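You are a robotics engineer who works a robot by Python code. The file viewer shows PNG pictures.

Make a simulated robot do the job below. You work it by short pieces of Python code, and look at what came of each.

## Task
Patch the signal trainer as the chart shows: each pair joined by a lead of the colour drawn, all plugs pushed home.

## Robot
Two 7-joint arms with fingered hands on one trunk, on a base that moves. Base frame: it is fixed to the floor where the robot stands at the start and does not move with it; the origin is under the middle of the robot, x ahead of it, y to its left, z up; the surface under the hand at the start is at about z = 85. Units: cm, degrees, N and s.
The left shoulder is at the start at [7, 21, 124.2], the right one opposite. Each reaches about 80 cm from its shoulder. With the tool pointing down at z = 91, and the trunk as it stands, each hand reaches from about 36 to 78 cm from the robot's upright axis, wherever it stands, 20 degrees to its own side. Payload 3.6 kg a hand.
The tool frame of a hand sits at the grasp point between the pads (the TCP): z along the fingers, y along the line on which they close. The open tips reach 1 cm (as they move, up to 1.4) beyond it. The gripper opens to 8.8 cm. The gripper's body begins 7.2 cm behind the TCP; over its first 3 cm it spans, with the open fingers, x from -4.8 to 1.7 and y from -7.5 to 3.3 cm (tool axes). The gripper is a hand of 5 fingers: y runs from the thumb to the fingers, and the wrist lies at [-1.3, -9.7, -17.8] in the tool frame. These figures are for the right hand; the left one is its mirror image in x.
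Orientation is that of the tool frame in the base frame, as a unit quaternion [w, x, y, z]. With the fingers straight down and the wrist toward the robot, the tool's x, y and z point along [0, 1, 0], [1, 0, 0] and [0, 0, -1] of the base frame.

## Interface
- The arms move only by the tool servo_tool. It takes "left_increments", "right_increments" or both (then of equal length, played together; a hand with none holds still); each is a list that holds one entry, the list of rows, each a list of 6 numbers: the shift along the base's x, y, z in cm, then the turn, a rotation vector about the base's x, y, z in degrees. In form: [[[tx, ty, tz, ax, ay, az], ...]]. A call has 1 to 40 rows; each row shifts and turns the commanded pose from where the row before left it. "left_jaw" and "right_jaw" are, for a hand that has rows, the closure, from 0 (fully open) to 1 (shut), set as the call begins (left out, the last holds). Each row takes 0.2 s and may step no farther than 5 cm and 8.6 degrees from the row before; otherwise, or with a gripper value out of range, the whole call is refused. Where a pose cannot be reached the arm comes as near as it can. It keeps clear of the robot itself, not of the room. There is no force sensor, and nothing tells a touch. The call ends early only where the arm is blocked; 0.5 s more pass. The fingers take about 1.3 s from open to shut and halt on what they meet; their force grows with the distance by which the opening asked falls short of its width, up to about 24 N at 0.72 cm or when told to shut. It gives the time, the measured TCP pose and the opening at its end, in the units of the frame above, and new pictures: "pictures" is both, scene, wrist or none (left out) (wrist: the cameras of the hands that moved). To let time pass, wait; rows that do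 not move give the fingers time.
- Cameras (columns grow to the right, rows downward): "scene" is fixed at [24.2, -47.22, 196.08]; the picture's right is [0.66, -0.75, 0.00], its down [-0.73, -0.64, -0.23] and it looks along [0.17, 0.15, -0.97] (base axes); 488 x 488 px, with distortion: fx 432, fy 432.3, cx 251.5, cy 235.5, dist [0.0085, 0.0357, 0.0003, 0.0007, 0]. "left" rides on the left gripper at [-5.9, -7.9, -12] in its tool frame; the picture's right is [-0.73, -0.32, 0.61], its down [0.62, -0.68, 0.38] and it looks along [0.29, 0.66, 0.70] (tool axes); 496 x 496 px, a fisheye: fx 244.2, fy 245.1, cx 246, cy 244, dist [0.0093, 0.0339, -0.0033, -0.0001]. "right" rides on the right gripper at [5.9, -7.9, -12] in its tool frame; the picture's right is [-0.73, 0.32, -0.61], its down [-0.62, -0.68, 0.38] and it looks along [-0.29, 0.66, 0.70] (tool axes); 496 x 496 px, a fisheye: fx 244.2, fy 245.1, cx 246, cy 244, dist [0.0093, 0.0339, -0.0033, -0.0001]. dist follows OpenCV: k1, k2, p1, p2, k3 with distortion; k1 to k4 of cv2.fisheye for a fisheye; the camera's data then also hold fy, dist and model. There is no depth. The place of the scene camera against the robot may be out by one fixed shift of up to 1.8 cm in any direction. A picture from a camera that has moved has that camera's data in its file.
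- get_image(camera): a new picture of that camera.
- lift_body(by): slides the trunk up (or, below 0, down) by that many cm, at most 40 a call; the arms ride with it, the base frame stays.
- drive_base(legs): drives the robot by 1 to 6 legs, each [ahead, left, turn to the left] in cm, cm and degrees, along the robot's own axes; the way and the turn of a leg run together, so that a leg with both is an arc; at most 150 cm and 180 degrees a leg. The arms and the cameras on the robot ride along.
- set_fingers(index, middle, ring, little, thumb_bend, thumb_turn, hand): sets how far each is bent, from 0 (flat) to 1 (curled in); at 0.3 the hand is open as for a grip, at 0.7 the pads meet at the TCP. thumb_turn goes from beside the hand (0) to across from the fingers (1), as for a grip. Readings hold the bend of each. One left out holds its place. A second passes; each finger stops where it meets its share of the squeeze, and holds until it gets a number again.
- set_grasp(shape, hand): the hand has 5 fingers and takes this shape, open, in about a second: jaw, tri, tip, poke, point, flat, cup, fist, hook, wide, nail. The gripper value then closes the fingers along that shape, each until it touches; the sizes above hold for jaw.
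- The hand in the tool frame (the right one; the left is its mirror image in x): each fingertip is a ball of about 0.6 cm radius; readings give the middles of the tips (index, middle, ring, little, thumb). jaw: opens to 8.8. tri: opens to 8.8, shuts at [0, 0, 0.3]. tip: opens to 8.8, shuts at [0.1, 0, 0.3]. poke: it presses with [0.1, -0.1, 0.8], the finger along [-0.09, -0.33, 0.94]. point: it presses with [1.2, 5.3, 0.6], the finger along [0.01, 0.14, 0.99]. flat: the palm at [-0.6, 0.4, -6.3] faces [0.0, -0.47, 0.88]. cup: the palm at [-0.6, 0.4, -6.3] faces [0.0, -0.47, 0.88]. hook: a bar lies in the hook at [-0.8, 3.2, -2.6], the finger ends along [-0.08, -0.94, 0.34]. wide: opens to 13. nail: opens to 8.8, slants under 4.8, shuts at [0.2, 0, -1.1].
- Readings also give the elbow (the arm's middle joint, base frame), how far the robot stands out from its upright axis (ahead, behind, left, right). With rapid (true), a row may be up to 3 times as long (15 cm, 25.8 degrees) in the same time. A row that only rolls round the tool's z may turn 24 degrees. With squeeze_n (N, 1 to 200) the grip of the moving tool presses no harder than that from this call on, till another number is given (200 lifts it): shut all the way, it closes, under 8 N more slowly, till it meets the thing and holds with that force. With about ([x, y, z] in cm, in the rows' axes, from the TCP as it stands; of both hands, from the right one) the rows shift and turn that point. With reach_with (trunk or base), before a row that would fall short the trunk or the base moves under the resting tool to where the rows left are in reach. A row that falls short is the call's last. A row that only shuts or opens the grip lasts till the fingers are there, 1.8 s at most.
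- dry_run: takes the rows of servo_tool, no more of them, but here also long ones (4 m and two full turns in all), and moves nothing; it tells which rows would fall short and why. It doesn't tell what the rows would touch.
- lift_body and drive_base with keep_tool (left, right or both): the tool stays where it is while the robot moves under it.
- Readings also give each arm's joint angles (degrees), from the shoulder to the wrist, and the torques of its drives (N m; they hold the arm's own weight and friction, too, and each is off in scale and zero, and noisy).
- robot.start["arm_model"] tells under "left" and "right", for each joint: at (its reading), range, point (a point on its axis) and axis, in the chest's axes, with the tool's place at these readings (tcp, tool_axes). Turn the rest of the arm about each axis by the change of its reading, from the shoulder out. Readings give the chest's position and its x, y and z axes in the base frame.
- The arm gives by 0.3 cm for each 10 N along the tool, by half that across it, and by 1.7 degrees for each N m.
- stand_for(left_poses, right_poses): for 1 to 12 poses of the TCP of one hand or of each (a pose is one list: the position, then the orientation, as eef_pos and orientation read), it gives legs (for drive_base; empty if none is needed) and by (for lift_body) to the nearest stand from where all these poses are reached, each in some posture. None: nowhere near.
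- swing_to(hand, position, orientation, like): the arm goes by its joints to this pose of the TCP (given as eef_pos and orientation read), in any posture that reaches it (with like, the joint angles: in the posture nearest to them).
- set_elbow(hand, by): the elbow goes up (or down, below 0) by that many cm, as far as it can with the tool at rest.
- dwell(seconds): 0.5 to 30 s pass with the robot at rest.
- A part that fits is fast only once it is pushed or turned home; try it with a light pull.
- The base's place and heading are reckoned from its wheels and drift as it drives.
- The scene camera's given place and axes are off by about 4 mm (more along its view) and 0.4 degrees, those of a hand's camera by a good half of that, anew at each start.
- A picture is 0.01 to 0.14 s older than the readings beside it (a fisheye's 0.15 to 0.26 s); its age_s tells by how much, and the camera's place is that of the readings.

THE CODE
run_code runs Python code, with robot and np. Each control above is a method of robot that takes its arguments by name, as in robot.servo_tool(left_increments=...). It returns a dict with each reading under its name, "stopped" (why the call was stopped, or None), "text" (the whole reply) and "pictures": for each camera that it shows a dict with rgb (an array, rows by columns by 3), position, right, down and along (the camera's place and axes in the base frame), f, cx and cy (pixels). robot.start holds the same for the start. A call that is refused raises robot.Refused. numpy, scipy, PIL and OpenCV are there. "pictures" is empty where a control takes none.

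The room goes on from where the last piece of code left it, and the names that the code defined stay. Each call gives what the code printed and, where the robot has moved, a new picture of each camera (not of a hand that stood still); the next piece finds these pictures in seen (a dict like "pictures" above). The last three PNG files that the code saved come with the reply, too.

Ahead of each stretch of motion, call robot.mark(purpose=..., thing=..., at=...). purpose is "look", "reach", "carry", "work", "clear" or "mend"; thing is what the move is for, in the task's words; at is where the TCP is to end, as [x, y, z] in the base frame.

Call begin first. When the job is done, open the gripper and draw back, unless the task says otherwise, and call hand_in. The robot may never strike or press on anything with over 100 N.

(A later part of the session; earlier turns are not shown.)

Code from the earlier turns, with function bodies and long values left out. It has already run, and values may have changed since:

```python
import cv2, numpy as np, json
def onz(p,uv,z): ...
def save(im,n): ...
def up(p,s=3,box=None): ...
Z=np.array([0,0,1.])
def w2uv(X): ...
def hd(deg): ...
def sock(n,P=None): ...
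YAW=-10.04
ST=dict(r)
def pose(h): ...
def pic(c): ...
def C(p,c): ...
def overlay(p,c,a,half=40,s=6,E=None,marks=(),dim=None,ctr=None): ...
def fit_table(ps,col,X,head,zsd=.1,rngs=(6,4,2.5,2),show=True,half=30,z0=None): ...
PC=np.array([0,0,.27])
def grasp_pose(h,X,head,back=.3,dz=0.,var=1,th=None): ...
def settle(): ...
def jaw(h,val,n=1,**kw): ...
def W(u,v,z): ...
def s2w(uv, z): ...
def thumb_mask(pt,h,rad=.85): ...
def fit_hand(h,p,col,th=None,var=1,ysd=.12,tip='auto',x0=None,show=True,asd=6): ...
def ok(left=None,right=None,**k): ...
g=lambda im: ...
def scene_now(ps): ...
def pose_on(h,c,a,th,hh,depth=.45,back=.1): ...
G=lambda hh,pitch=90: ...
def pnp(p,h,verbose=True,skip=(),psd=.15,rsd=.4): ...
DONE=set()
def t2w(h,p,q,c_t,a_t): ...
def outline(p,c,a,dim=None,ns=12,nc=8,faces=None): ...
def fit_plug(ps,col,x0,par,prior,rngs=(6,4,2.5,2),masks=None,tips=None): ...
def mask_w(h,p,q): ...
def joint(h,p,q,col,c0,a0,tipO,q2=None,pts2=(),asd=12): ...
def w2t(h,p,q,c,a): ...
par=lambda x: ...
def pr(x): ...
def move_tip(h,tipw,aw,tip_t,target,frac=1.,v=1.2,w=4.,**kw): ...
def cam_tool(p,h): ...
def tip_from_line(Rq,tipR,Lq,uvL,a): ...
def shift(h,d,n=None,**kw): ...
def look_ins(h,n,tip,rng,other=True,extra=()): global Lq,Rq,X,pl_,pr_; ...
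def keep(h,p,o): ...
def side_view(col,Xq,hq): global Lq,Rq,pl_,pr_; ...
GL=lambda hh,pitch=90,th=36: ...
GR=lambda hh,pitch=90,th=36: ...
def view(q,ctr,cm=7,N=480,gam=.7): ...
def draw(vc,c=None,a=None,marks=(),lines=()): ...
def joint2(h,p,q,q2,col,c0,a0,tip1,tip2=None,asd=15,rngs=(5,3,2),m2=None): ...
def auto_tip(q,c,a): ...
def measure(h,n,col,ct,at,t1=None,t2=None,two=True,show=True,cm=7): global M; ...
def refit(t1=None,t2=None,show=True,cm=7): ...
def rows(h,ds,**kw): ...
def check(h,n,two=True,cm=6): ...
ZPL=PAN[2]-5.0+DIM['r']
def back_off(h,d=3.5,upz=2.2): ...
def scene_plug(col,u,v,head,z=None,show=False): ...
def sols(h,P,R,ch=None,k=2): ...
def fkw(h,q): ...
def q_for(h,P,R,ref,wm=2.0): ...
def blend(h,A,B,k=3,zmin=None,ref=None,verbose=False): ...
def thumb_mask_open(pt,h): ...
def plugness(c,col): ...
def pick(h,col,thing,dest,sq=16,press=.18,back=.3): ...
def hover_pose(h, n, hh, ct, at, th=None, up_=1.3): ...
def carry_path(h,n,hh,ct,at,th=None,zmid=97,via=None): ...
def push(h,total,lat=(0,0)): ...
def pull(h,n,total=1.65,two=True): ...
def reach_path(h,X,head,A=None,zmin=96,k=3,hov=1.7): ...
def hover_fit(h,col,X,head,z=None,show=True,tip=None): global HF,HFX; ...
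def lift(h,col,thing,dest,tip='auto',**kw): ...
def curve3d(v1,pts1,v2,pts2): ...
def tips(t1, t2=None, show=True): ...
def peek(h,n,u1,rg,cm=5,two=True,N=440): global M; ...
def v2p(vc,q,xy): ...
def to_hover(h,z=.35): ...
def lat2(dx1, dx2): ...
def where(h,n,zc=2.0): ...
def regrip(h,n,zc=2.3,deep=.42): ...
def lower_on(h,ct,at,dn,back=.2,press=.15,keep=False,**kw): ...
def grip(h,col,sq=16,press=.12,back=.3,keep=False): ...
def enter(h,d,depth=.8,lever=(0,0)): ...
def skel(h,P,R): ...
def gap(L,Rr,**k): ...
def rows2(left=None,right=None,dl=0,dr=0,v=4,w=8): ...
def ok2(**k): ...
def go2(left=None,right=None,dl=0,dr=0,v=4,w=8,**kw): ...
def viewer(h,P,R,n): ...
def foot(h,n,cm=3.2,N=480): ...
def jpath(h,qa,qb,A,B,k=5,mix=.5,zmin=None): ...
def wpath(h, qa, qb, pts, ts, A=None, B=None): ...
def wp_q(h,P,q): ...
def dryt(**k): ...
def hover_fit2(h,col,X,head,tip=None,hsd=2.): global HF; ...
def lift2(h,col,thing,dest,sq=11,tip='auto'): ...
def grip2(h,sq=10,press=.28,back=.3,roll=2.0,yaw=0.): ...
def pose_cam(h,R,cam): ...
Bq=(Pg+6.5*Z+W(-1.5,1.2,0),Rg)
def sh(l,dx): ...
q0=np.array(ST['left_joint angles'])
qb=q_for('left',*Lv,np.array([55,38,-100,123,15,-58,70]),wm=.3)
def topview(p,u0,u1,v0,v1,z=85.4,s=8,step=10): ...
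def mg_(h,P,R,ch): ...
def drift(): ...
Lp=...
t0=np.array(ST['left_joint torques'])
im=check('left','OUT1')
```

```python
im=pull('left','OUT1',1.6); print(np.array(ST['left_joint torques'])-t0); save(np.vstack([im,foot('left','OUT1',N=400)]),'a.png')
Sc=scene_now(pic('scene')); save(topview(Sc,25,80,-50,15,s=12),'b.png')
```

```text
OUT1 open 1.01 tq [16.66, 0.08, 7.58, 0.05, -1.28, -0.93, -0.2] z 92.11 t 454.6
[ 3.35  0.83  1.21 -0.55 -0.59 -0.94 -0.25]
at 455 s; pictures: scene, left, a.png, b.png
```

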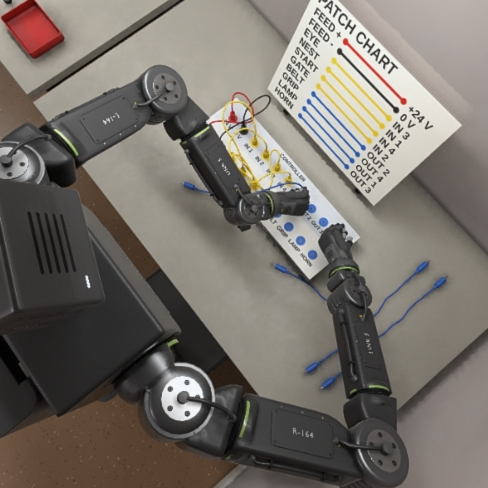

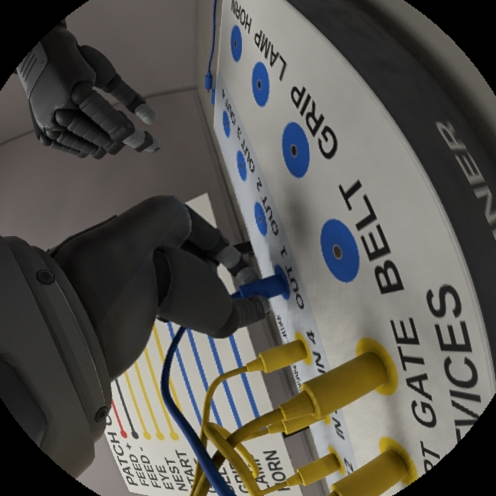

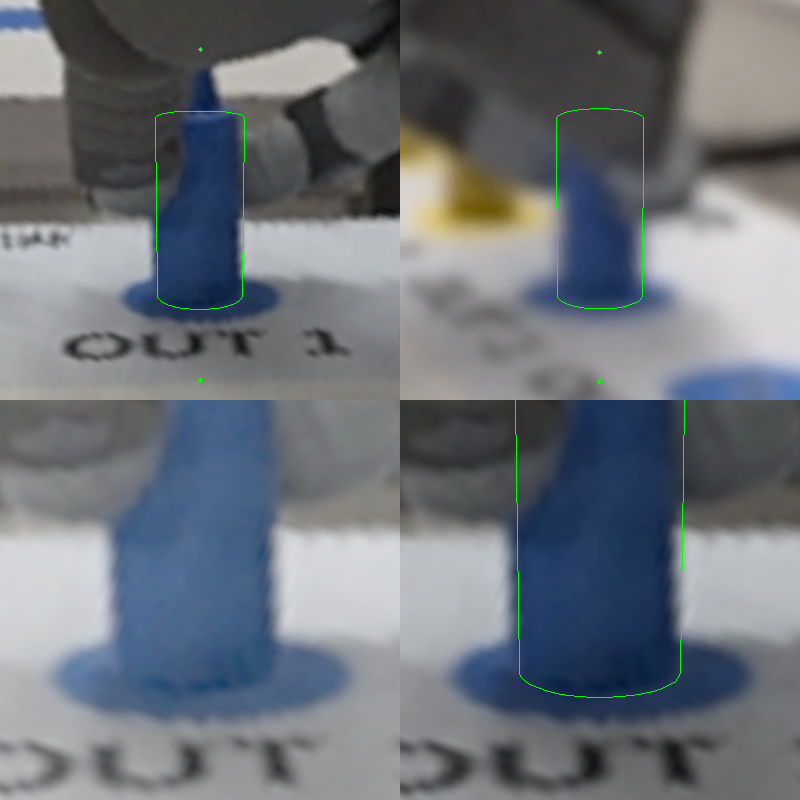

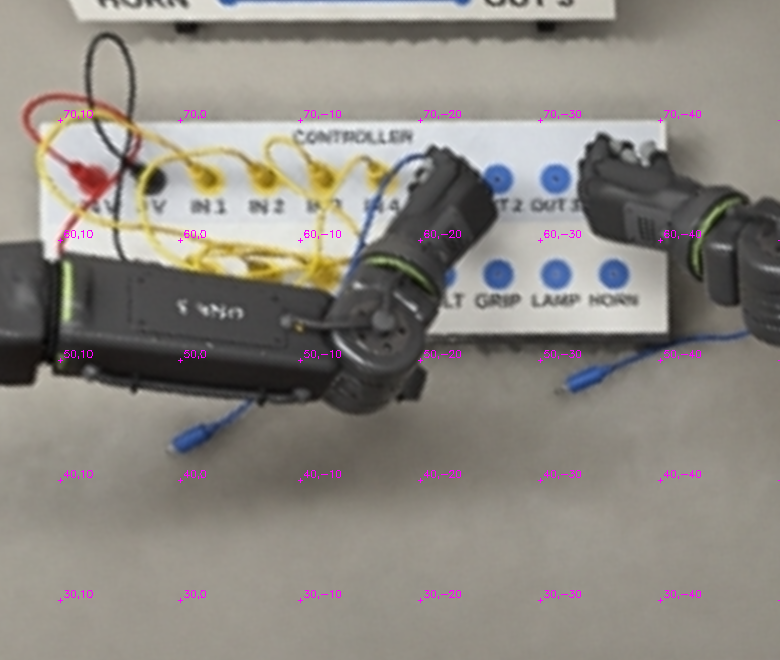

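```python
DONE.add('OUT1')
X2,h2=scene_plug('blue',48.5,-34,112)
hh=106+YAW; yv=hd(hh-90)
Pg,Rg=grasp_pose('left',X2-2.6*yv,hh,back=-.1,var=2,th=10); print(w2uv(Pg),w2uv(Rg[:,1]),sols('left',Pg,Rg))
for u,v,h_ in ((42,-22,108),(37,-7,103)): print(sols('left',*grasp_pose('left',W(u,v,87),h_+YAW,var=2,th=10)))
print(sols('left',*grasp_pose('left',W(43,-45,ZPL),-85+YAW)))
Rv=(W(64.5,-43,96.8),GR(10,90,38)); viewer('right',*Rv,'OUT2')
q0=np.array(ST['left_joint angles']); Bq=(Pg+7*Z+W(.5,1,0),Rg); qb=q_for('left',*Bq,np.array([70,5,-120,100,0,-60,140]),wm=.3); print(q0,np.round(qb))
Lp=[back_off('left',4.5,2.2),wp_q('left',W(53,-29,97.5),q0+(qb-q0)*.3),wp_q('left',W(48,-32,96.5),q0+(qb-q0)*.7),Bq,(Pg+3*Z,Rg)]
for P,R in Lp: print(w2uv(P),w2uv(R[:,2]),w2uv(R[:,1]))
ok2(left=Lp,right=[Rv],v=3.4,w=7.5)
```

```text
plug uvz [ 48.42 -33.7   85.76] head(table) 113.8 n 34 rms 0.11 sd [0.02 0.03 0.02 1.65]
[ 45.9  -34.36  86.02] [0.96 0.28 0.  ] [[73, -27, -133, 75, 58, -84, 132, -4], [73, -27, -133, 75, -122, 84, -48, -4]]
[[-24, -19, -38, 106, -62, -76, 45, 4], [-24, -19, -38, 106, 118, 76, -135, 4]]
[[-42, -7, -20, 130, -43, -61, 26, 14], [-42, -7, -20, 130, 137, 61, -154, 14]]
[[22, -2, -88, 84, -23, -60, 118, 21], [3, -7, -66, 84, 147, 50, -84, 16]]
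right px [237. 174.] dist 30 az 68 el 19 cam [ 53.03 -53.41  99.89] [[28, 59, -50, 98, 106, -27, -120, 46], [57, 64, -89, 98, -36, 14, 34, 46]]
Traceback (most recent call last):
  File "code258", line 8, in <module>
    q0=np.array(ST['left_joint angles']); Bq=(Pg+7*Z+W(.5,1,0),Rg); qb=q_for('left',*Bq,np.array([70,5,-120,100,0,-60,140]),wm=.3); print(q0,np.round(qb))
                                                                                                                                             ~~~~~~~~^^^^
TypeError: loop of ufunc does not support argument 0 of type NoneType which has no callable rint method
at 455 s; pictures: none, as the robot has not moved
```

```python
hh=-72+YAW; yv=hd(hh+90)
Pg,Rg=grasp_pose('left',X2-2.3*yv,hh,back=0.); print(w2uv(Pg),w2uv(Rg[:,1]),sols('left',Pg,Rg))
for u,v,h_ in ((42,-22,-72),(37,-7,-77)): print(sols('left',*grasp_pose('left',W(u,v,87),h_+YAW)))
q0=np.array(ST['left_joint angles']); Bq=(Pg+7*Z+W(.3,1.5,0),Rg); qb=q_for('left',*Bq,np.array([50,10,-100,100,0,-60,120]),wm=.3); print(q0,np.round(qb))
Lp=[back_off('left',4.5,2.2),wp_q('left',W(53,-28.5,97.5),q0+(qb-q0)*.3),wp_q('left',W(48,-31,96.5),q0+(qb-q0)*.7),Bq,(Pg+2.6*Z,Rg)]
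for P,R in Lp: print(w2uv(P),w2uv(R[:,2]),w2uv(R[:,1]),w2uv(skel('left',P,R)[5]))
ok2(left=Lp,right=[Rv],v=3.4,w=7.5)
```

```text
[ 46.18 -34.25  85.97] [0.95 0.31 0.  ] [[-2, 4, -59, 97, -36, -54, 101, 27], [-8, 0, -52, 97, 143, 50, -87, 21]]
[[-31, 8, -31, 119, -22, -39, 68, 25], [-5, 31, -63, 119, 148, 56, -69, 16]]
[[-48, -1, 7, 127, 45, -41, -3, 17], [-29, 57, -40, 127, 143, 31, -58, 17]]
[  70.4   14.3 -118.9   95.3   -3.7  -64.6   47.2] [ 32.  15. -90. 112. -16. -80. 127.]
[ 59.53 -24.82  94.31] [ 0.69  0.36 -0.63] [ 0.46 -0.89 -0.  ] [ 44.33 -23.86  97.35]
[ 53.  -28.5  97.5] [ 0.48 -0.03 -0.88] [ 0.59 -0.73  0.35] [ 38.74 -26.5  103.31]
[ 48.  -31.   96.5] [ 0.21 -0.39 -0.9 ] [ 0.94 -0.17  0.3 ] [ 36.42 -30.33 106.83]
[ 46.48 -32.75  92.97] [ 0.19 -0.59 -0.79] [0.95 0.31 0.  ] [ 38.12 -32.59 106.06]
[ 46.18 -34.25  88.57] [ 0.19 -0.59 -0.79] [0.95 0.31 0.  ] [ 37.82 -34.09 101.66]
rows 21 gap [11, 13, 15, 14, 14, 15, 15, 15, 16, 16, 17, 17, 17, 18, 18, 18, 18, 18, 19, 20, 21, 21]
every row is in reach
at 455 s; pictures: scene
```

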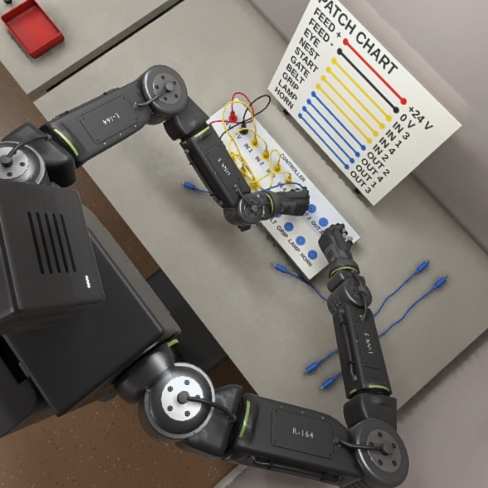

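```python
Pg,Rg=grasp_pose('left',X2-1.0*yv,hh,back=0.)
Lp[-2]=(Pg+7*Z+W(-.3,1.5,0),Rg); Lp[-1]=(Pg+2.4*Z+W(-.5,0,0),Rg)
print(dryt(left=Lp,right=[Rv],v=3.4,w=7.5))
robot.mark(purpose='clear',thing='blue plug in OUT1',at=[float(x) for x in Lp[1][0]])
jaw('left',.71)
robot.mark(purpose='reach',thing='blue lead beside the trainer',at=[float(x) for x in Pg])
go2(left=Lp,right=[Rv],v=3.4,w=7.5); print(ST['stands out'])
p=pic('left'); q=C(p,'left'); c,h_=fit_table([q],'blue',X2,h2,zsd=.08,show=False)
save(np.hstack([g(overlay(q,c,hd(h_),50,5)),g(view(C(pic('right'),'right'),W(49,-34,88),14,500)['rgb'])]),'a.png')
```

```text
OK 21
left open 2.59 tips [0.04, 1.91, 0.42] [-0.03, -1.9, 0.27] bend [0.57, 0.93, 0.95, 0.98, 0.58, 1.0] None
left rows 21 err [-0.08 -0.14 -0.15] 0.35 open 2.59 q [16.9, 11.9, -77.9, 101.9, -25.7, -67.7, 117.2]
right rows 21 err [-0.19 -0.    0.15] 0.42 open 2.32 q [73.0, 63.1, -110.4, 98.8, 2.2, 10.5, 1.3]
[55.3, 26.7, 30.0, 54.4]
plug uvz [ 48.18 -34.06  85.82] head(table) 113.4 n 34 rms 0.32 sd [0.04 0.01 0.07 0.7 ]
at 461 s; pictures: scene, right, left, a.png
```

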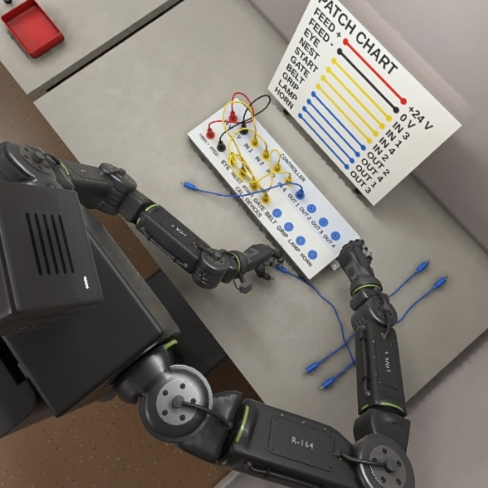

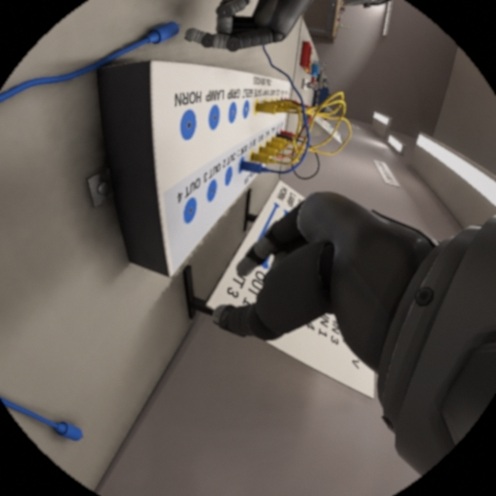

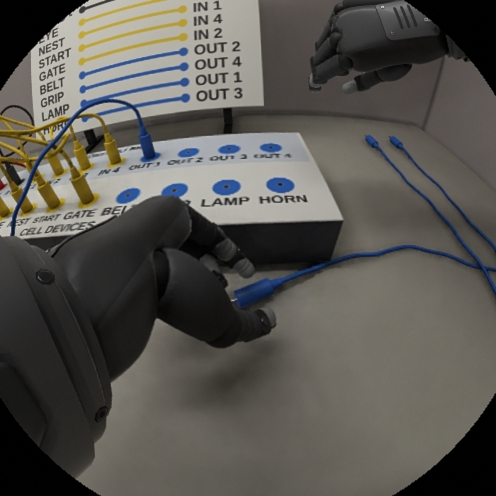

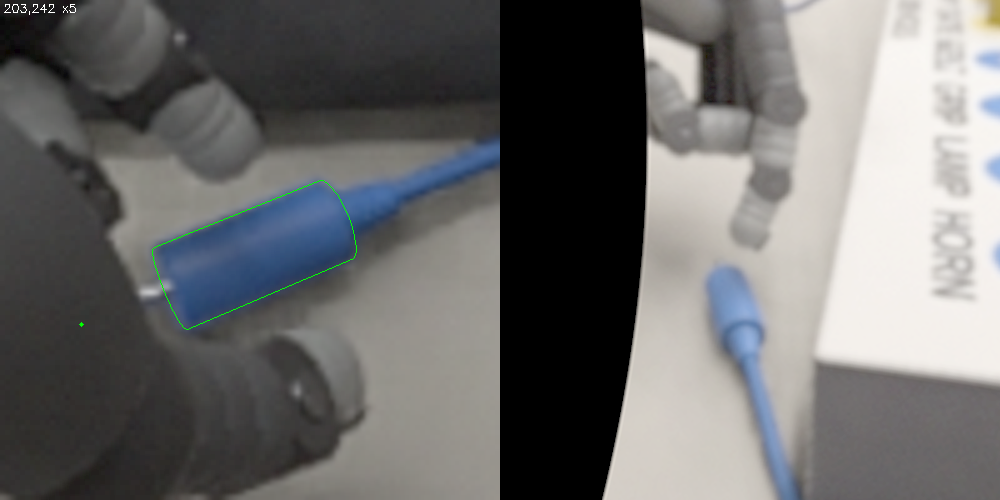

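```python
P,R=pose('left'); Pt=c-0.55*R[:,1]-R@PC-.2*Z; d=Pt-P; print(w2uv(d)); t0=np.array(ST['left_joint torques'])
go2(left=[(P+d*[.9,.9,.3],R),(Pt,R)],v=.7,left_jaw=.66); print(np.array(ST['left_joint torques'])-t0)
i1=g(view(C(pic('right'),'right'),W(49,-34,88),14,400)['rgb']); i2=g(up(pic('left'),4,(200,235,310,335)))
save(np.hstack([i1,i2]),'a.png')
```

```text
[ 0.74 -0.07 -2.39]
left rows 6 err [0.12 0.26 0.2 ] 0.28 open 2.73 q [17.4, 11.4, -78.2, 96.7, -26.3, -63.6, 119.7]
[-0.83  1.52 -0.64 -1.73  0.36 -0.25 -0.08]
at 463 s; pictures: scene, left, a.png
```

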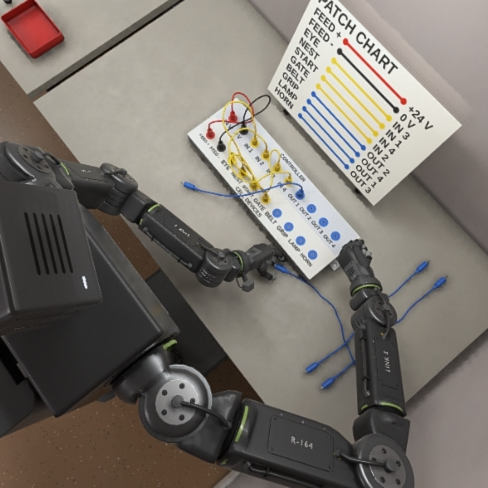

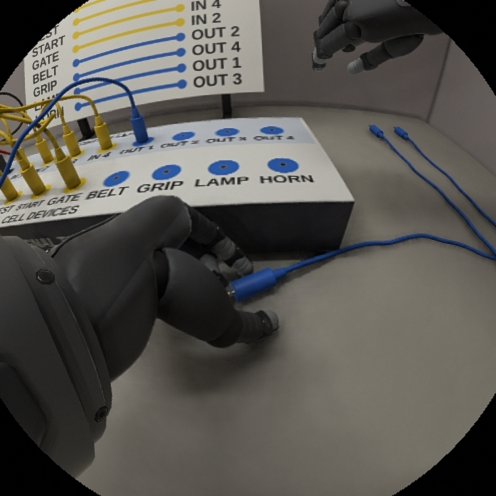

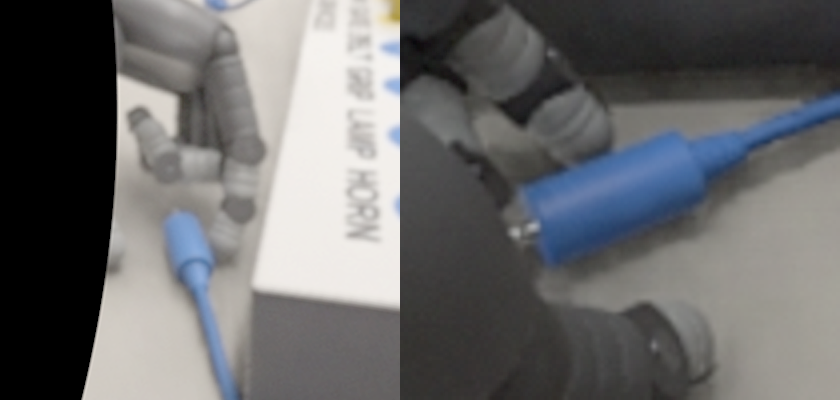

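```python
jaw('left',1.0,n=3,squeeze_n=11); settle()
robot.mark(purpose='carry',thing='blue lead away from the trainer',at=[float(x) for x in W(37,-8,86)])
rows('left',[[0,0,.25],W(-.1,0,.2),W(-.5,.3,.7)],squeeze_n=12); settle(); print(ST['left_opening'],ST['left_fingertips'][0],ST['left_fingertips'][4])
save(g(up(pic('left'),6,(200,235,320,335))),'a.png')
Lp=[grasp_pose('left',W(u,v,z),h_+YAW,back=0.) for u,v,z,h_ in ((45,-28,87.3,-70),(40.5,-17.5,87.3,-72),(37.3,-9,86.9,-75),(37,-8,ZPL+.35,-75))]
print(dryt(left=Lp,v=2.4,w=6))
```

```text
left open 1.12 tips [-0.09, 0.9, 0.3] [-0.04, -1.21, 0.2] bend [0.67, 0.94, 0.96, 0.97, 0.64, 1.0] None
0.9 [-0.05, 0.9, 0.4] [-0.24, -1.21, 0.2]
OK 14
at 465 s; pictures: scene, left, a.png
```

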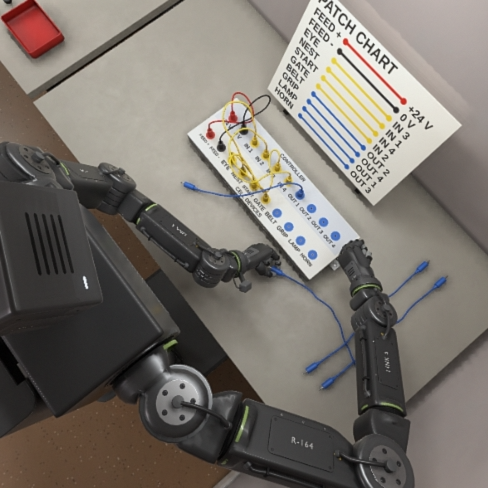

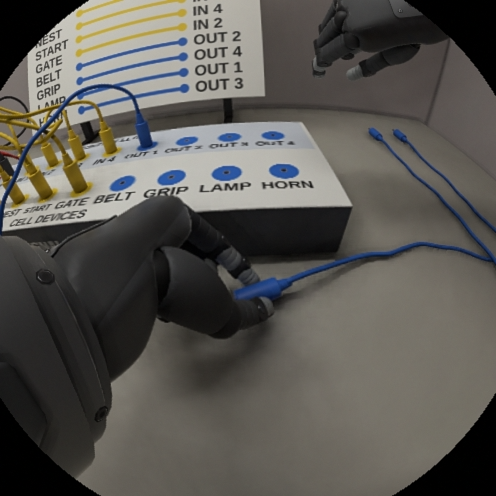

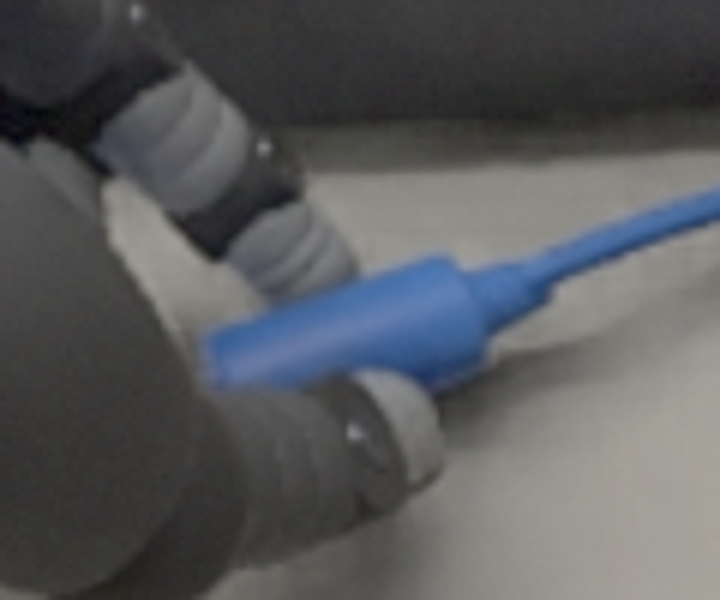

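```python
go2(left=Lp,v=2.4,w=6)
Sc=scene_now(pic('scene')); save(topview(Sc,25,85,-80,10,s=11),'a.png')
```

```text
left rows 14 err [0.18 0.03 0.04] 0.29 open 1.0 q [0.8, 62.6, -77.0, 125.4, -46.3, -46.5, 142.9]
at 468 s; pictures: scene, left, a.png
```

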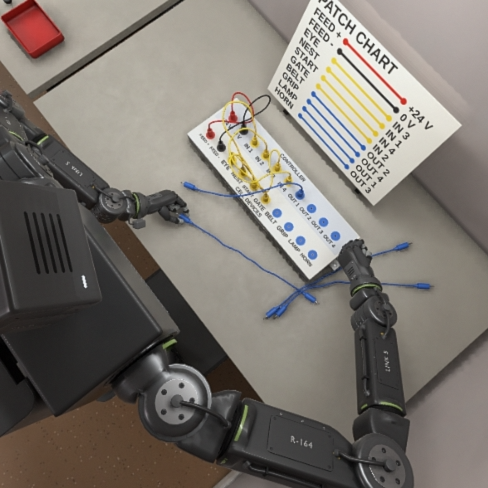

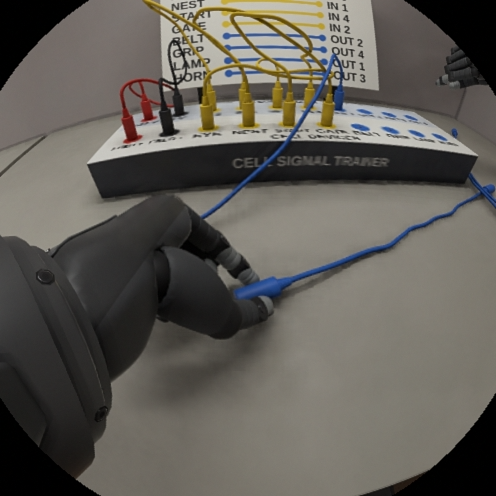

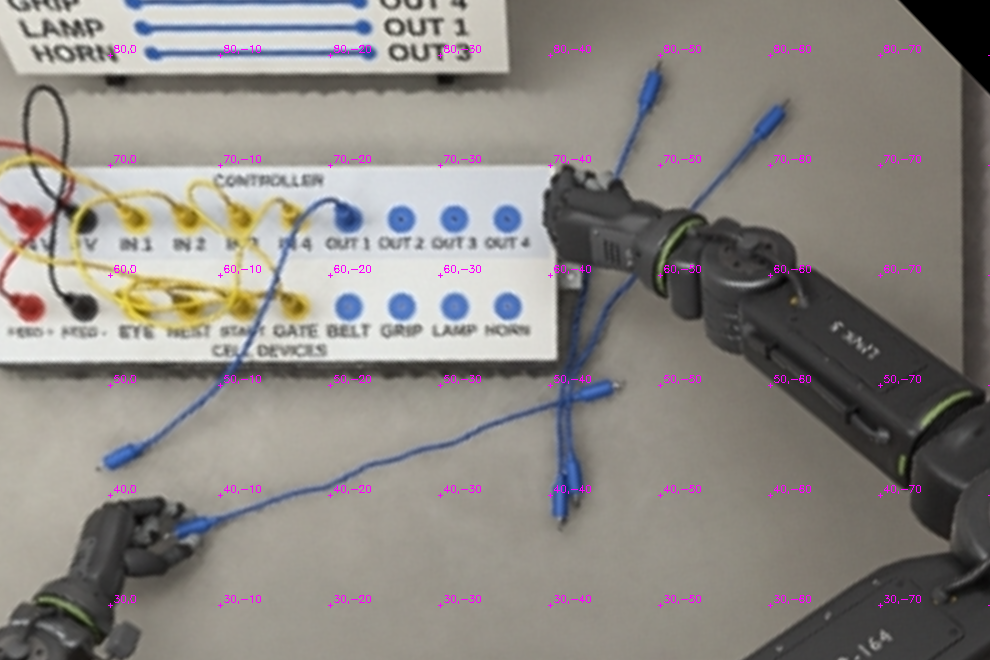

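```python
pr_=pic('right'); qr,_=pnp(pr_,'right',psd=.4,verbose=False); pl=pic('left'); ql=C(pl,'left')
ctr=W(47,-42,85.5)
save(np.hstack([g(view(qr,ctr,20,600)['rgb']),g(view(ql,ctr,16,600)['rgb'])]),'a.png'); save(topview(Sc,35,62,-52,-32,s=32,step=5),'b.png')
```

```text
at 468 s; pictures: a.png, b.png
```

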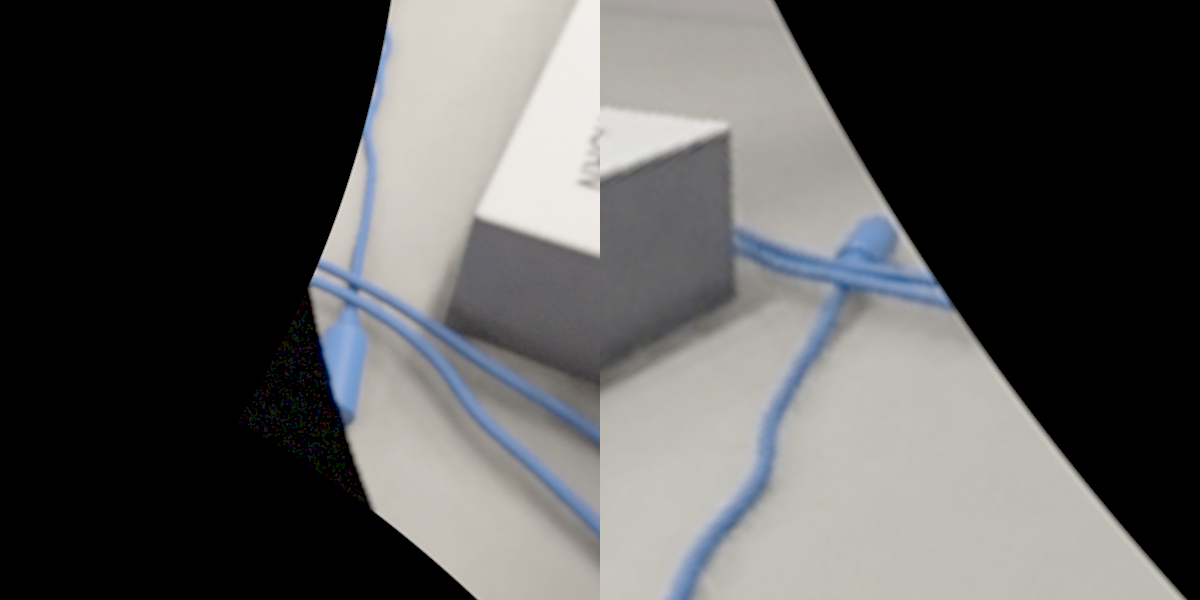

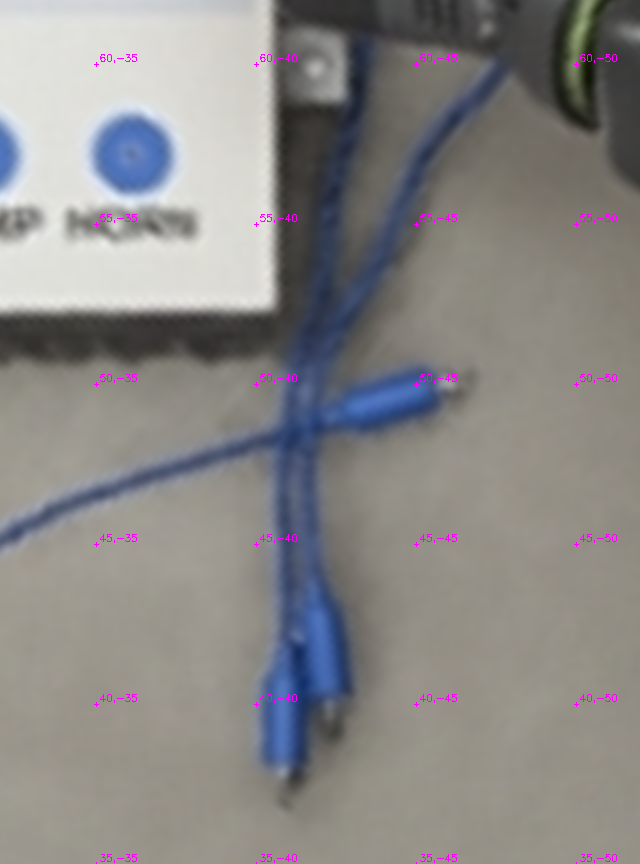

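```python
X3,h3=scene_plug('blue',39.6,-40.8,180); X4,h4=scene_plug('blue',41.7,-42.2,188)
print(sols('left',*grasp_pose('left',X3,h3)),sols('left',*grasp_pose('left',X4,h4)))
for n in ('OUT4','OUT3','OUT2'):
    for hh in (-10,0,10,20): print(n,hh,sols('left',sock(n)+2.5*Z,GL(hh,90,38)))
print(sols('left',*grasp_pose('left',W(48,-44.5,ZPL),-73+YAW)))
Rv=pose_cam('right',GR(-15,90,38),W(51,-53,101.5)); print(w2uv(Rv[0]))
for n in ('OUT4','OUT3','OUT2'): viewer('right',*Rv,n)
print(sols('right',*grasp_pose('right',X3,h3)))
```

```text
plug uvz [ 39.5  -40.87  85.76] head(table) 178.5 n 30 rms 0.18 sd [0.04 0.02 0.02 1.9 ]
plug uvz [ 41.59 -42.1   85.76] head(table) 190.5 n 24 rms 0.39 sd [0.04 0.03 0.02 2.34]
[[46, -9, -88, 50, 104, -59, -38, 14], [46, -9, -88, 50, -76, 59, 142, 14]] [[45, -6, -87, 54, 102, -50, -29, 17], [45, -6, -87, 54, -78, 50, 151, 17]]
OUT4 -10 [[53, 9, -90, 78, 10, -24, -13, 32], [20, -6, -41, 78, -154, 38, 95, 10]]
OUT4 0 [[53, 6, -93, 78, -2, -35, 4, 29], [7, -28, -16, 78, -172, 40, 76, -8]]
OUT4 10 [[47, 3, -87, 77, -9, -45, 6, 26], [20, -9, -48, 77, 167, 39, 140, -3]]
OUT4 20 [[48, -2, -89, 74, -12, -55, 15, 21], [21, -12, -51, 74, 152, 45, 158, 11]]
OUT3 -10 [[51, 17, -88, 85, 13, -24, -19, 40], [21, 3, -43, 85, -149, 38, 98, 15]]
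OUT3 0 [[51, 15, -90, 86, -2, -34, 1, 38], [90, -8, -148, 86, 166, 43, -100, -2]]
OUT3 10 [[52, 11, -93, 85, -8, -46, 13, 34], [38, 10, -75, 85, 172, 44, 173, -8]]
OUT3 20 [[39, 6, -78, 83, -15, -54, 5, 27], [12, -11, -40, 83, 157, 42, 142, 7]]
OUT2 -10 [[55, 25, -94, 90, 7, -20, -7, 48], [17, 8, -38, 90, -142, 41, 91, 22]]
OUT2 0 [[49, 23, -87, 92, -1, -32, -3, 46], [6, -11, -20, 92, -159, 46, 82, 5]]
OUT2 10 [[35, 17, -71, 92, -6, -42, -11, 39], [71, 14, -118, 92, 171, 47, -140, -7]]
OUT2 20 [[24, 8, -58, 90, -16, -48, -17, 31], [13, -1, -43, 90, 163, 44, 144, 1]]
[[24, -7, -84, 76, -25, -64, 125, 16], [18, -8, -77, 76, 150, 61, -61, 14]]
[ 65.79 -48.42  98.41]
right px [204. 130.] dist 24 az 53 el 29 cam [ 51.  -53.  101.5] [[56, 68, -88, 105, 2, -13, 7, 39], [4, 41, -12, 105, -125, 39, 100, 39]]
right px [223. 106.] dist 27 az 59 el 25 cam [ 51.  -53.  101.5] [[56, 68, -88, 105, 2, -13, 7, 39], [4, 41, -12, 105, -125, 39, 100, 39]]
right px [238.  87.] dist 31 az 64 el 22 cam [ 51.  -53.  101.5] [[56, 68, -88, 105, 2, -13, 7, 39], [4, 41, -12, 105, -125, 39, 100, 39]]
[[67, 49, -121, 86, 140, -55, -74, 24], [67, 49, -121, 86, -40, 55, 106, 26]]
at 468 s; pictures: none, as the robot has not moved
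```

```python
Rv=pose_cam('right',GR(-5,90,38),W(52,-54,101.5)); print(w2uv(Rv[0])); viewer('right',*Rv,'OUT4')
hN=172+YAW
Pn,Rn=grasp_pose('left',X3+2.2*hd(h3)+W(0,.55,0),hN,back=0.); print(w2uv(Pn),sols('left',Pn,Rn),[w2uv(Pn+Rn@np.array([0,y,.3])) for y in (1.85,-1.85)])
P,R=pose('left'); q0=np.array(ST['left_joint angles']); Bq=(Pn+6*Z+W(0,2,0),Rn); qb=q_for('left',*Bq,np.array([50,-5,-90,60,100,-60,-35]),wm=.3); print(q0,np.round(qb))
Lp=[(P+3.5*Z,R),wp_q('left',W(38.5,-16,93),q0+(qb-q0)*.3),wp_q('left',W(39,-27,94.5),q0+(qb-q0)*.65),Bq,(Pn+2*Z,Rn)]
for P_,R_ in Lp: print(w2uv(P_),w2uv(R_[:,2]),w2uv(R_[:,1]),w2uv(skel('left',P_,R_)[4]))
ok2(left=Lp,right=[Rv],v=4,w=7.5); print(dryt(left=Lp+[(Pn,Rn)],right=[Rv],v=4,w=7.5))
```

```text
[ 65.77 -46.92  98.41]
right px [201. 154.] dist 24 az 56 el 28 cam [ 52.  -54.  101.5] [[57, 68, -88, 102, 69, -4, -64, 42], [57, 68, -88, 102, -111, 4, 116, 42]]
[ 37.47 -40.28  85.97] [[45, -9, -89, 52, 104, -62, -40, 14], [45, -9, -89, 52, -76, 62, 140, 14]] [array([ 37.03, -42.09,  85.74]), array([ 37.54, -38.43,  85.74])]
[  0.8  62.6 -77.  125.4 -46.3 -46.5 142.9] [ 51.  -0. -90.  72. 104. -61. -28.]
[37.12 -7.78 89.86] [ 0.16 -0.6  -0.79] [ 0.96  0.26 -0.  ] [ 24.61   1.25 103.07]
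[ 38.5 -16.   93. ] [-0.12 -0.46 -0.88] [ 0.98 -0.21 -0.03] [ 31.43  -4.64 108.28]
[ 39.  -27.   94.5] [-0.36 -0.09 -0.93] [ 0.47 -0.87 -0.1 ] [ 41.87 -16.36 111.56]
[ 37.47 -38.28  91.97] [-0.61  0.09 -0.79] [-0.14 -0.99  0.  ] [ 50.68 -30.35 105.2 ]
[ 37.47 -40.28  87.97] [-0.61  0.09 -0.79] [-0.14 -0.99  0.  ] [ 50.68 -32.35 101.2 ]
rows 20 gap [44, 44, 44, 43, 42, 40, 39, 36, 35, 33, 31, 29, 28, 26, 25, 23, 21, 20, 18, 17, 17]
every row is in reach
OK 21
at 468 s; pictures: scene
```

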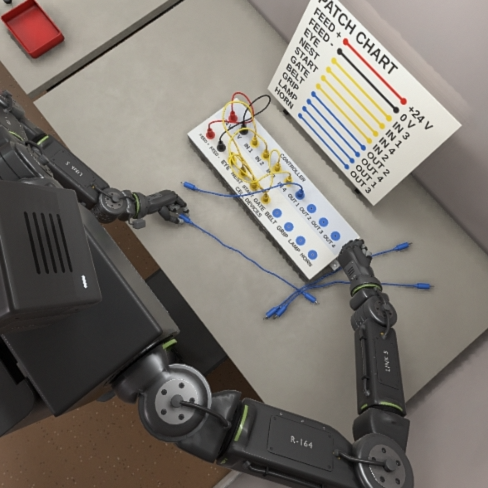

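```python
robot.mark(purpose='clear',thing='blue lead on the table',at=[float(x) for x in Lp[0][0]])
rows('left',[[0,0,-.25],[0,0,0]]); jaw('left',.71)
robot.mark(purpose='reach',thing='blue lead for OUT4',at=[float(x) for x in Pn])
go2(left=Lp,right=[Rv],v=4,w=7.5); print(ST['stands out'])
p=pic('left'); q=C(p,'left'); save(g(overlay(q,X3,hd(h3),55,6)),'a.png')
```

```text
left open 2.74 tips [-0.05, 1.82, 0.29] [-0.01, -1.93, 0.39] bend [0.58, 0.93, 0.96, 0.96, 0.59, 1.0] None
left rows 20 err [-0.2   0.21  0.06] 0.28 open 2.41 q [50.6, -5.9, -95.8, 61.4, 109.6, -57.1, -35.2]
right rows 20 err [-0.04 -0.22 -0.12] 0.58 open 2.32 q [64.4, 67.6, -98.3, 103.1, 5.6, -2.9, 2.1]
[56.5, 26.7, 26.7, 55.2]
at 476 s; pictures: scene, right, left, a.png
```

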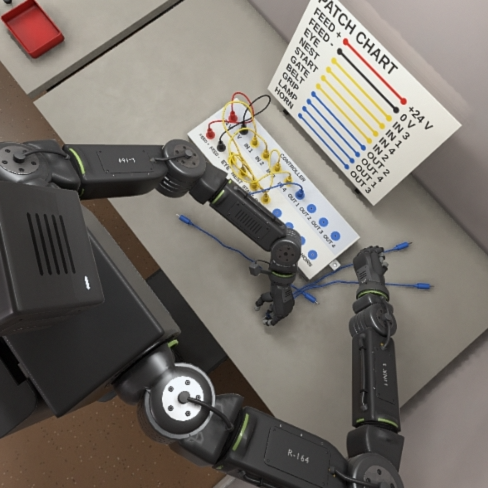

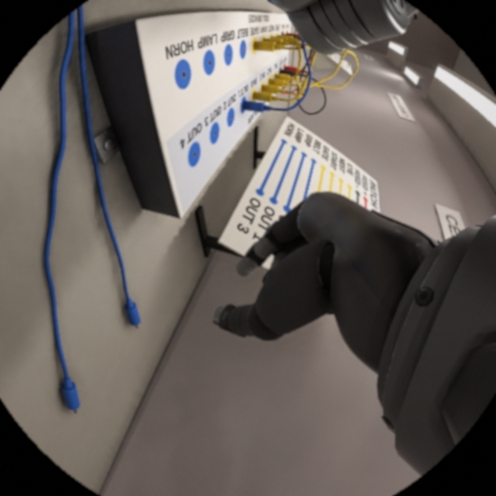

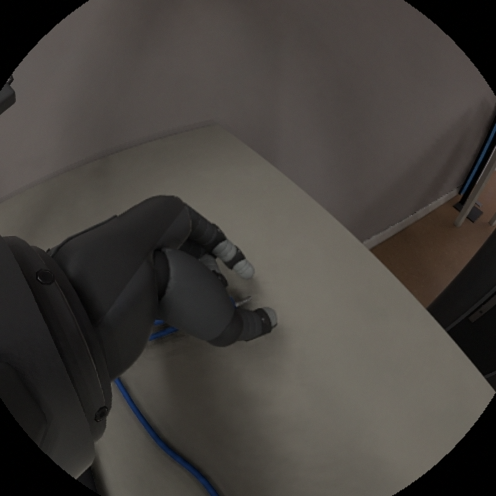

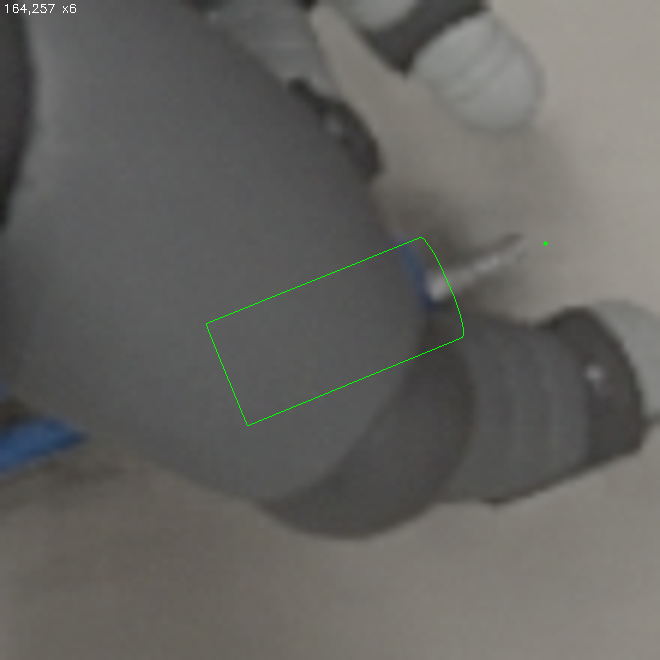

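```python
Tt=onz(q,(251.2,297.0),ZPL); P,R=pose('left'); I=P+R@np.array([0,1.85,.33]); d=Tt+W(.75,-1.2,.08)-I; print(w2uv(Tt),w2uv(d))
robot.mark(purpose='work',thing='part the two blue plugs',at=[float(x) for x in P+d+W(0,3,0)])
rows('left',[d*[.8,.8,.35],d*[.2,.2,.45],d*[0,0,.2],W(.05,.9,0),W(.1,1.1,0),W(.15,1.0,0),W(0,-.5,.9),W(.8,-.6,1.0)]); settle()
p=pic('left'); q=C(p,'left'); save(g(overlay(q,X3+W(.3,2,0),hd(h3),55,6)),'a.png')
Sc=scene_now(pic('scene')); save(topview(Sc,30,58,-52,-28,s=26,step=5),'b.png')
```

```text
[ 36.94 -40.91  85.76] [ 0.9  -0.19 -1.92]
at 478 s; pictures: scene, left, a.png, b.png
```

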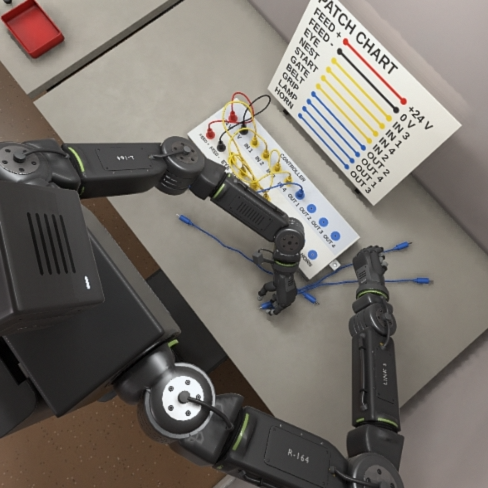

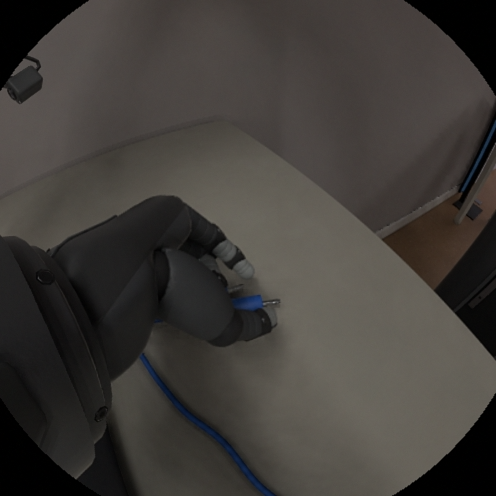

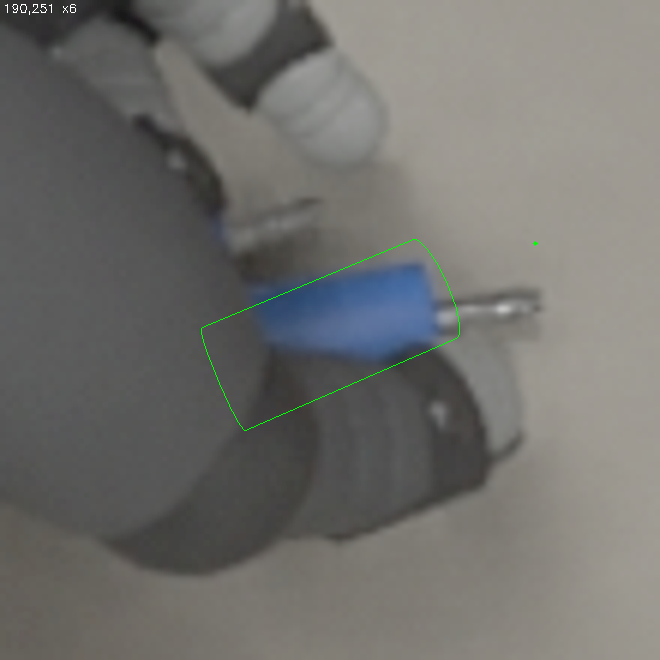

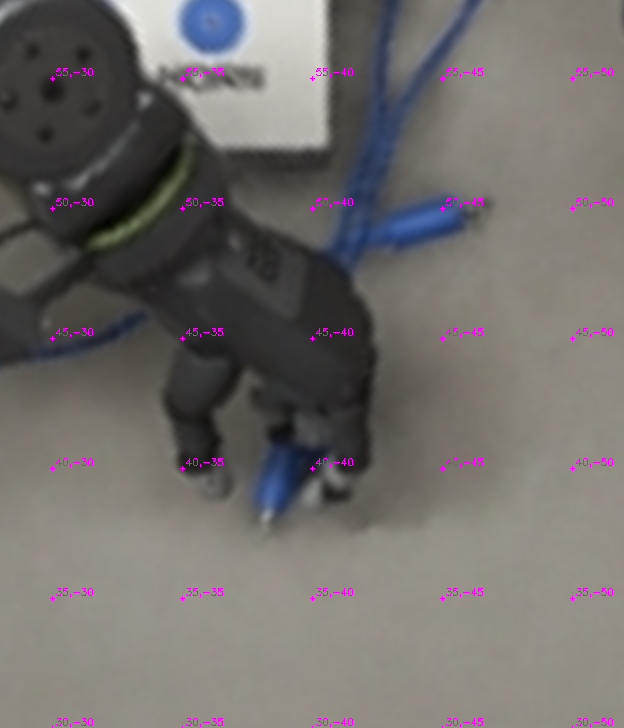

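```python
import inspect,types
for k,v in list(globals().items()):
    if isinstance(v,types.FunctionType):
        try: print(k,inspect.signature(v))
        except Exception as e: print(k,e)
pl=pic('left'); ps=pic('scene'); pr=pic('right')
save(pl['rgb'],'a.png'); save(ps['rgb'],'b.png'); save(pr['rgb'],'c.png')
print(DONE)
```

```text
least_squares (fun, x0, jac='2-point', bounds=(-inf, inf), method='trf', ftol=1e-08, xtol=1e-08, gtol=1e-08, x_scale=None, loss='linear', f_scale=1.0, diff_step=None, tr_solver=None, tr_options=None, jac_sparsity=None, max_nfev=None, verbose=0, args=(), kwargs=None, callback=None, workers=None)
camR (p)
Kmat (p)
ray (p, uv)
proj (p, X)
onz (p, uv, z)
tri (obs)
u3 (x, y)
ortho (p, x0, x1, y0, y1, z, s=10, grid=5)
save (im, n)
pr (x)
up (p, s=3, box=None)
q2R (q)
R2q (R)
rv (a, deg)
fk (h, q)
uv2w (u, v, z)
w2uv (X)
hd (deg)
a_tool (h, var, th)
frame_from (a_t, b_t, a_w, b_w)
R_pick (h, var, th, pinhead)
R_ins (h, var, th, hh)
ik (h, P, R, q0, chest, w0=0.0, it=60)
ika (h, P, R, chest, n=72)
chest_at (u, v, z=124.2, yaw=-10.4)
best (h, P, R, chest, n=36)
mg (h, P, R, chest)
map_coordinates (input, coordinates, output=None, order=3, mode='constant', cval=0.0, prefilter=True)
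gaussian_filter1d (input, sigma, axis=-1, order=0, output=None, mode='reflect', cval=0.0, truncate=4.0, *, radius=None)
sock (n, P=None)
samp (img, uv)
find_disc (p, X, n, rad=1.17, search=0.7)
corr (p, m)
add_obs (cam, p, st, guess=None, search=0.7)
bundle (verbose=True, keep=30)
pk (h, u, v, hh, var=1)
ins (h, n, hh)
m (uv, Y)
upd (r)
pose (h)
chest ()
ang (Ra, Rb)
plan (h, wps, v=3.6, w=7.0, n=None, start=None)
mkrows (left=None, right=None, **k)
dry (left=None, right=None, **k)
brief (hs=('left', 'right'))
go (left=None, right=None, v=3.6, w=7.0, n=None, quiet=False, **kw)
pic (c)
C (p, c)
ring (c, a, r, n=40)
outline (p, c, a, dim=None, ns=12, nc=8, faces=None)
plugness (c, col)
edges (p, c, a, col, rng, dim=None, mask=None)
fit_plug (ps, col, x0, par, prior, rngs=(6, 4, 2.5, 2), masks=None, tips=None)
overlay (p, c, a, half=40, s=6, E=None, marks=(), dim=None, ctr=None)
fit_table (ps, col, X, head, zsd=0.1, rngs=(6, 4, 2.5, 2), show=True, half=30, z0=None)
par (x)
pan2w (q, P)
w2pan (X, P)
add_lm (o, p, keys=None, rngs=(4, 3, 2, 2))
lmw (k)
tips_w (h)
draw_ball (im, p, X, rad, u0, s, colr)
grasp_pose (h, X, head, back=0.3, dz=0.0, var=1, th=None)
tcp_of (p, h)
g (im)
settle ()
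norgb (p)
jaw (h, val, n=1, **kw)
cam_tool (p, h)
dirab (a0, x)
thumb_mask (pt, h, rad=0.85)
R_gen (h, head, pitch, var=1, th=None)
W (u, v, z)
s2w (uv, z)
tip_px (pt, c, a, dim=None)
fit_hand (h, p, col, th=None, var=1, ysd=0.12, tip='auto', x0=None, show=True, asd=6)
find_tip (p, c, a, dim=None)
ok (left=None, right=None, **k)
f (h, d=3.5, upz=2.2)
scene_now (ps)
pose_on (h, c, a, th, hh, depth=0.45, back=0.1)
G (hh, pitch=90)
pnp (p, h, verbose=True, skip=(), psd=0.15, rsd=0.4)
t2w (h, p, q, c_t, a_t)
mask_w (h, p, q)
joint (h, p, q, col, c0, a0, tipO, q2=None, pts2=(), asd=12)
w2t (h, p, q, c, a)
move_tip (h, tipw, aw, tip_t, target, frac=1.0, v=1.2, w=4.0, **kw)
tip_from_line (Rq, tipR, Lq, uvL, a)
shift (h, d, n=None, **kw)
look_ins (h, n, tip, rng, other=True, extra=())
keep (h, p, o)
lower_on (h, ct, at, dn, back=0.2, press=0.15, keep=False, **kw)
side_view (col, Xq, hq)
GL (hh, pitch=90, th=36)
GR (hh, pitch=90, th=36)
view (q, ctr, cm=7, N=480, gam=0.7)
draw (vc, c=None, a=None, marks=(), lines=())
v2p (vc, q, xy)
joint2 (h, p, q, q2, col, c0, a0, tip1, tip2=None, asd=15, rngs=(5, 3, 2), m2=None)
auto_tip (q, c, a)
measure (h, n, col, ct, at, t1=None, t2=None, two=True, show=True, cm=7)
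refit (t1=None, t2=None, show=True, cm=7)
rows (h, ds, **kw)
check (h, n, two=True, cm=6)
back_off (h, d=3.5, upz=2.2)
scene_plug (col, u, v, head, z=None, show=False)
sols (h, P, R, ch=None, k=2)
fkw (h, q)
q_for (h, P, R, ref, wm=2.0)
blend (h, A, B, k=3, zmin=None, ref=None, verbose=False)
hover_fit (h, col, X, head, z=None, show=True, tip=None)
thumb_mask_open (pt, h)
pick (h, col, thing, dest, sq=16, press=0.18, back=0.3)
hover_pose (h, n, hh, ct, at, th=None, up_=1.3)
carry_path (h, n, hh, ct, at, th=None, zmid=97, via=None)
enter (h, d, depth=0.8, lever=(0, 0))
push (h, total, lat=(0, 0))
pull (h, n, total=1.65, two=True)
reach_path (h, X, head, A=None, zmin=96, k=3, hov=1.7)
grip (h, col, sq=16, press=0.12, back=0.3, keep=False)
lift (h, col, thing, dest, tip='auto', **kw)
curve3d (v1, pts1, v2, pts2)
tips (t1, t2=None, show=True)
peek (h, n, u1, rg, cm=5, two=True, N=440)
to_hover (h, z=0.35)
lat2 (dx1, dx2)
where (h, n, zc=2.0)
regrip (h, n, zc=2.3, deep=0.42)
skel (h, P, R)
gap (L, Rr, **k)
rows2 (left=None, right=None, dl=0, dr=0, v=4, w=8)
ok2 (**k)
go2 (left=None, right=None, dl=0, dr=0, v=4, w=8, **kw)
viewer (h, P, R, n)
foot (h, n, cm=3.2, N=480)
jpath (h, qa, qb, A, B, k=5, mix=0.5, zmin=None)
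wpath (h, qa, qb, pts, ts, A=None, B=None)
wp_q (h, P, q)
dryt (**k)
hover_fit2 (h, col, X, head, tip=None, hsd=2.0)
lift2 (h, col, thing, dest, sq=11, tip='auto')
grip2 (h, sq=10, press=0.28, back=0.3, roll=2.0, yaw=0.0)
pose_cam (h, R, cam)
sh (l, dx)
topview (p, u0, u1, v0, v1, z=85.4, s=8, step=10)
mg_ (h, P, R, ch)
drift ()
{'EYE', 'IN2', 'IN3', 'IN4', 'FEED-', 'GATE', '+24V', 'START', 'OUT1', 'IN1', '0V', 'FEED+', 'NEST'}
at 478 s; pictures: a.png, b.png, c.png
```

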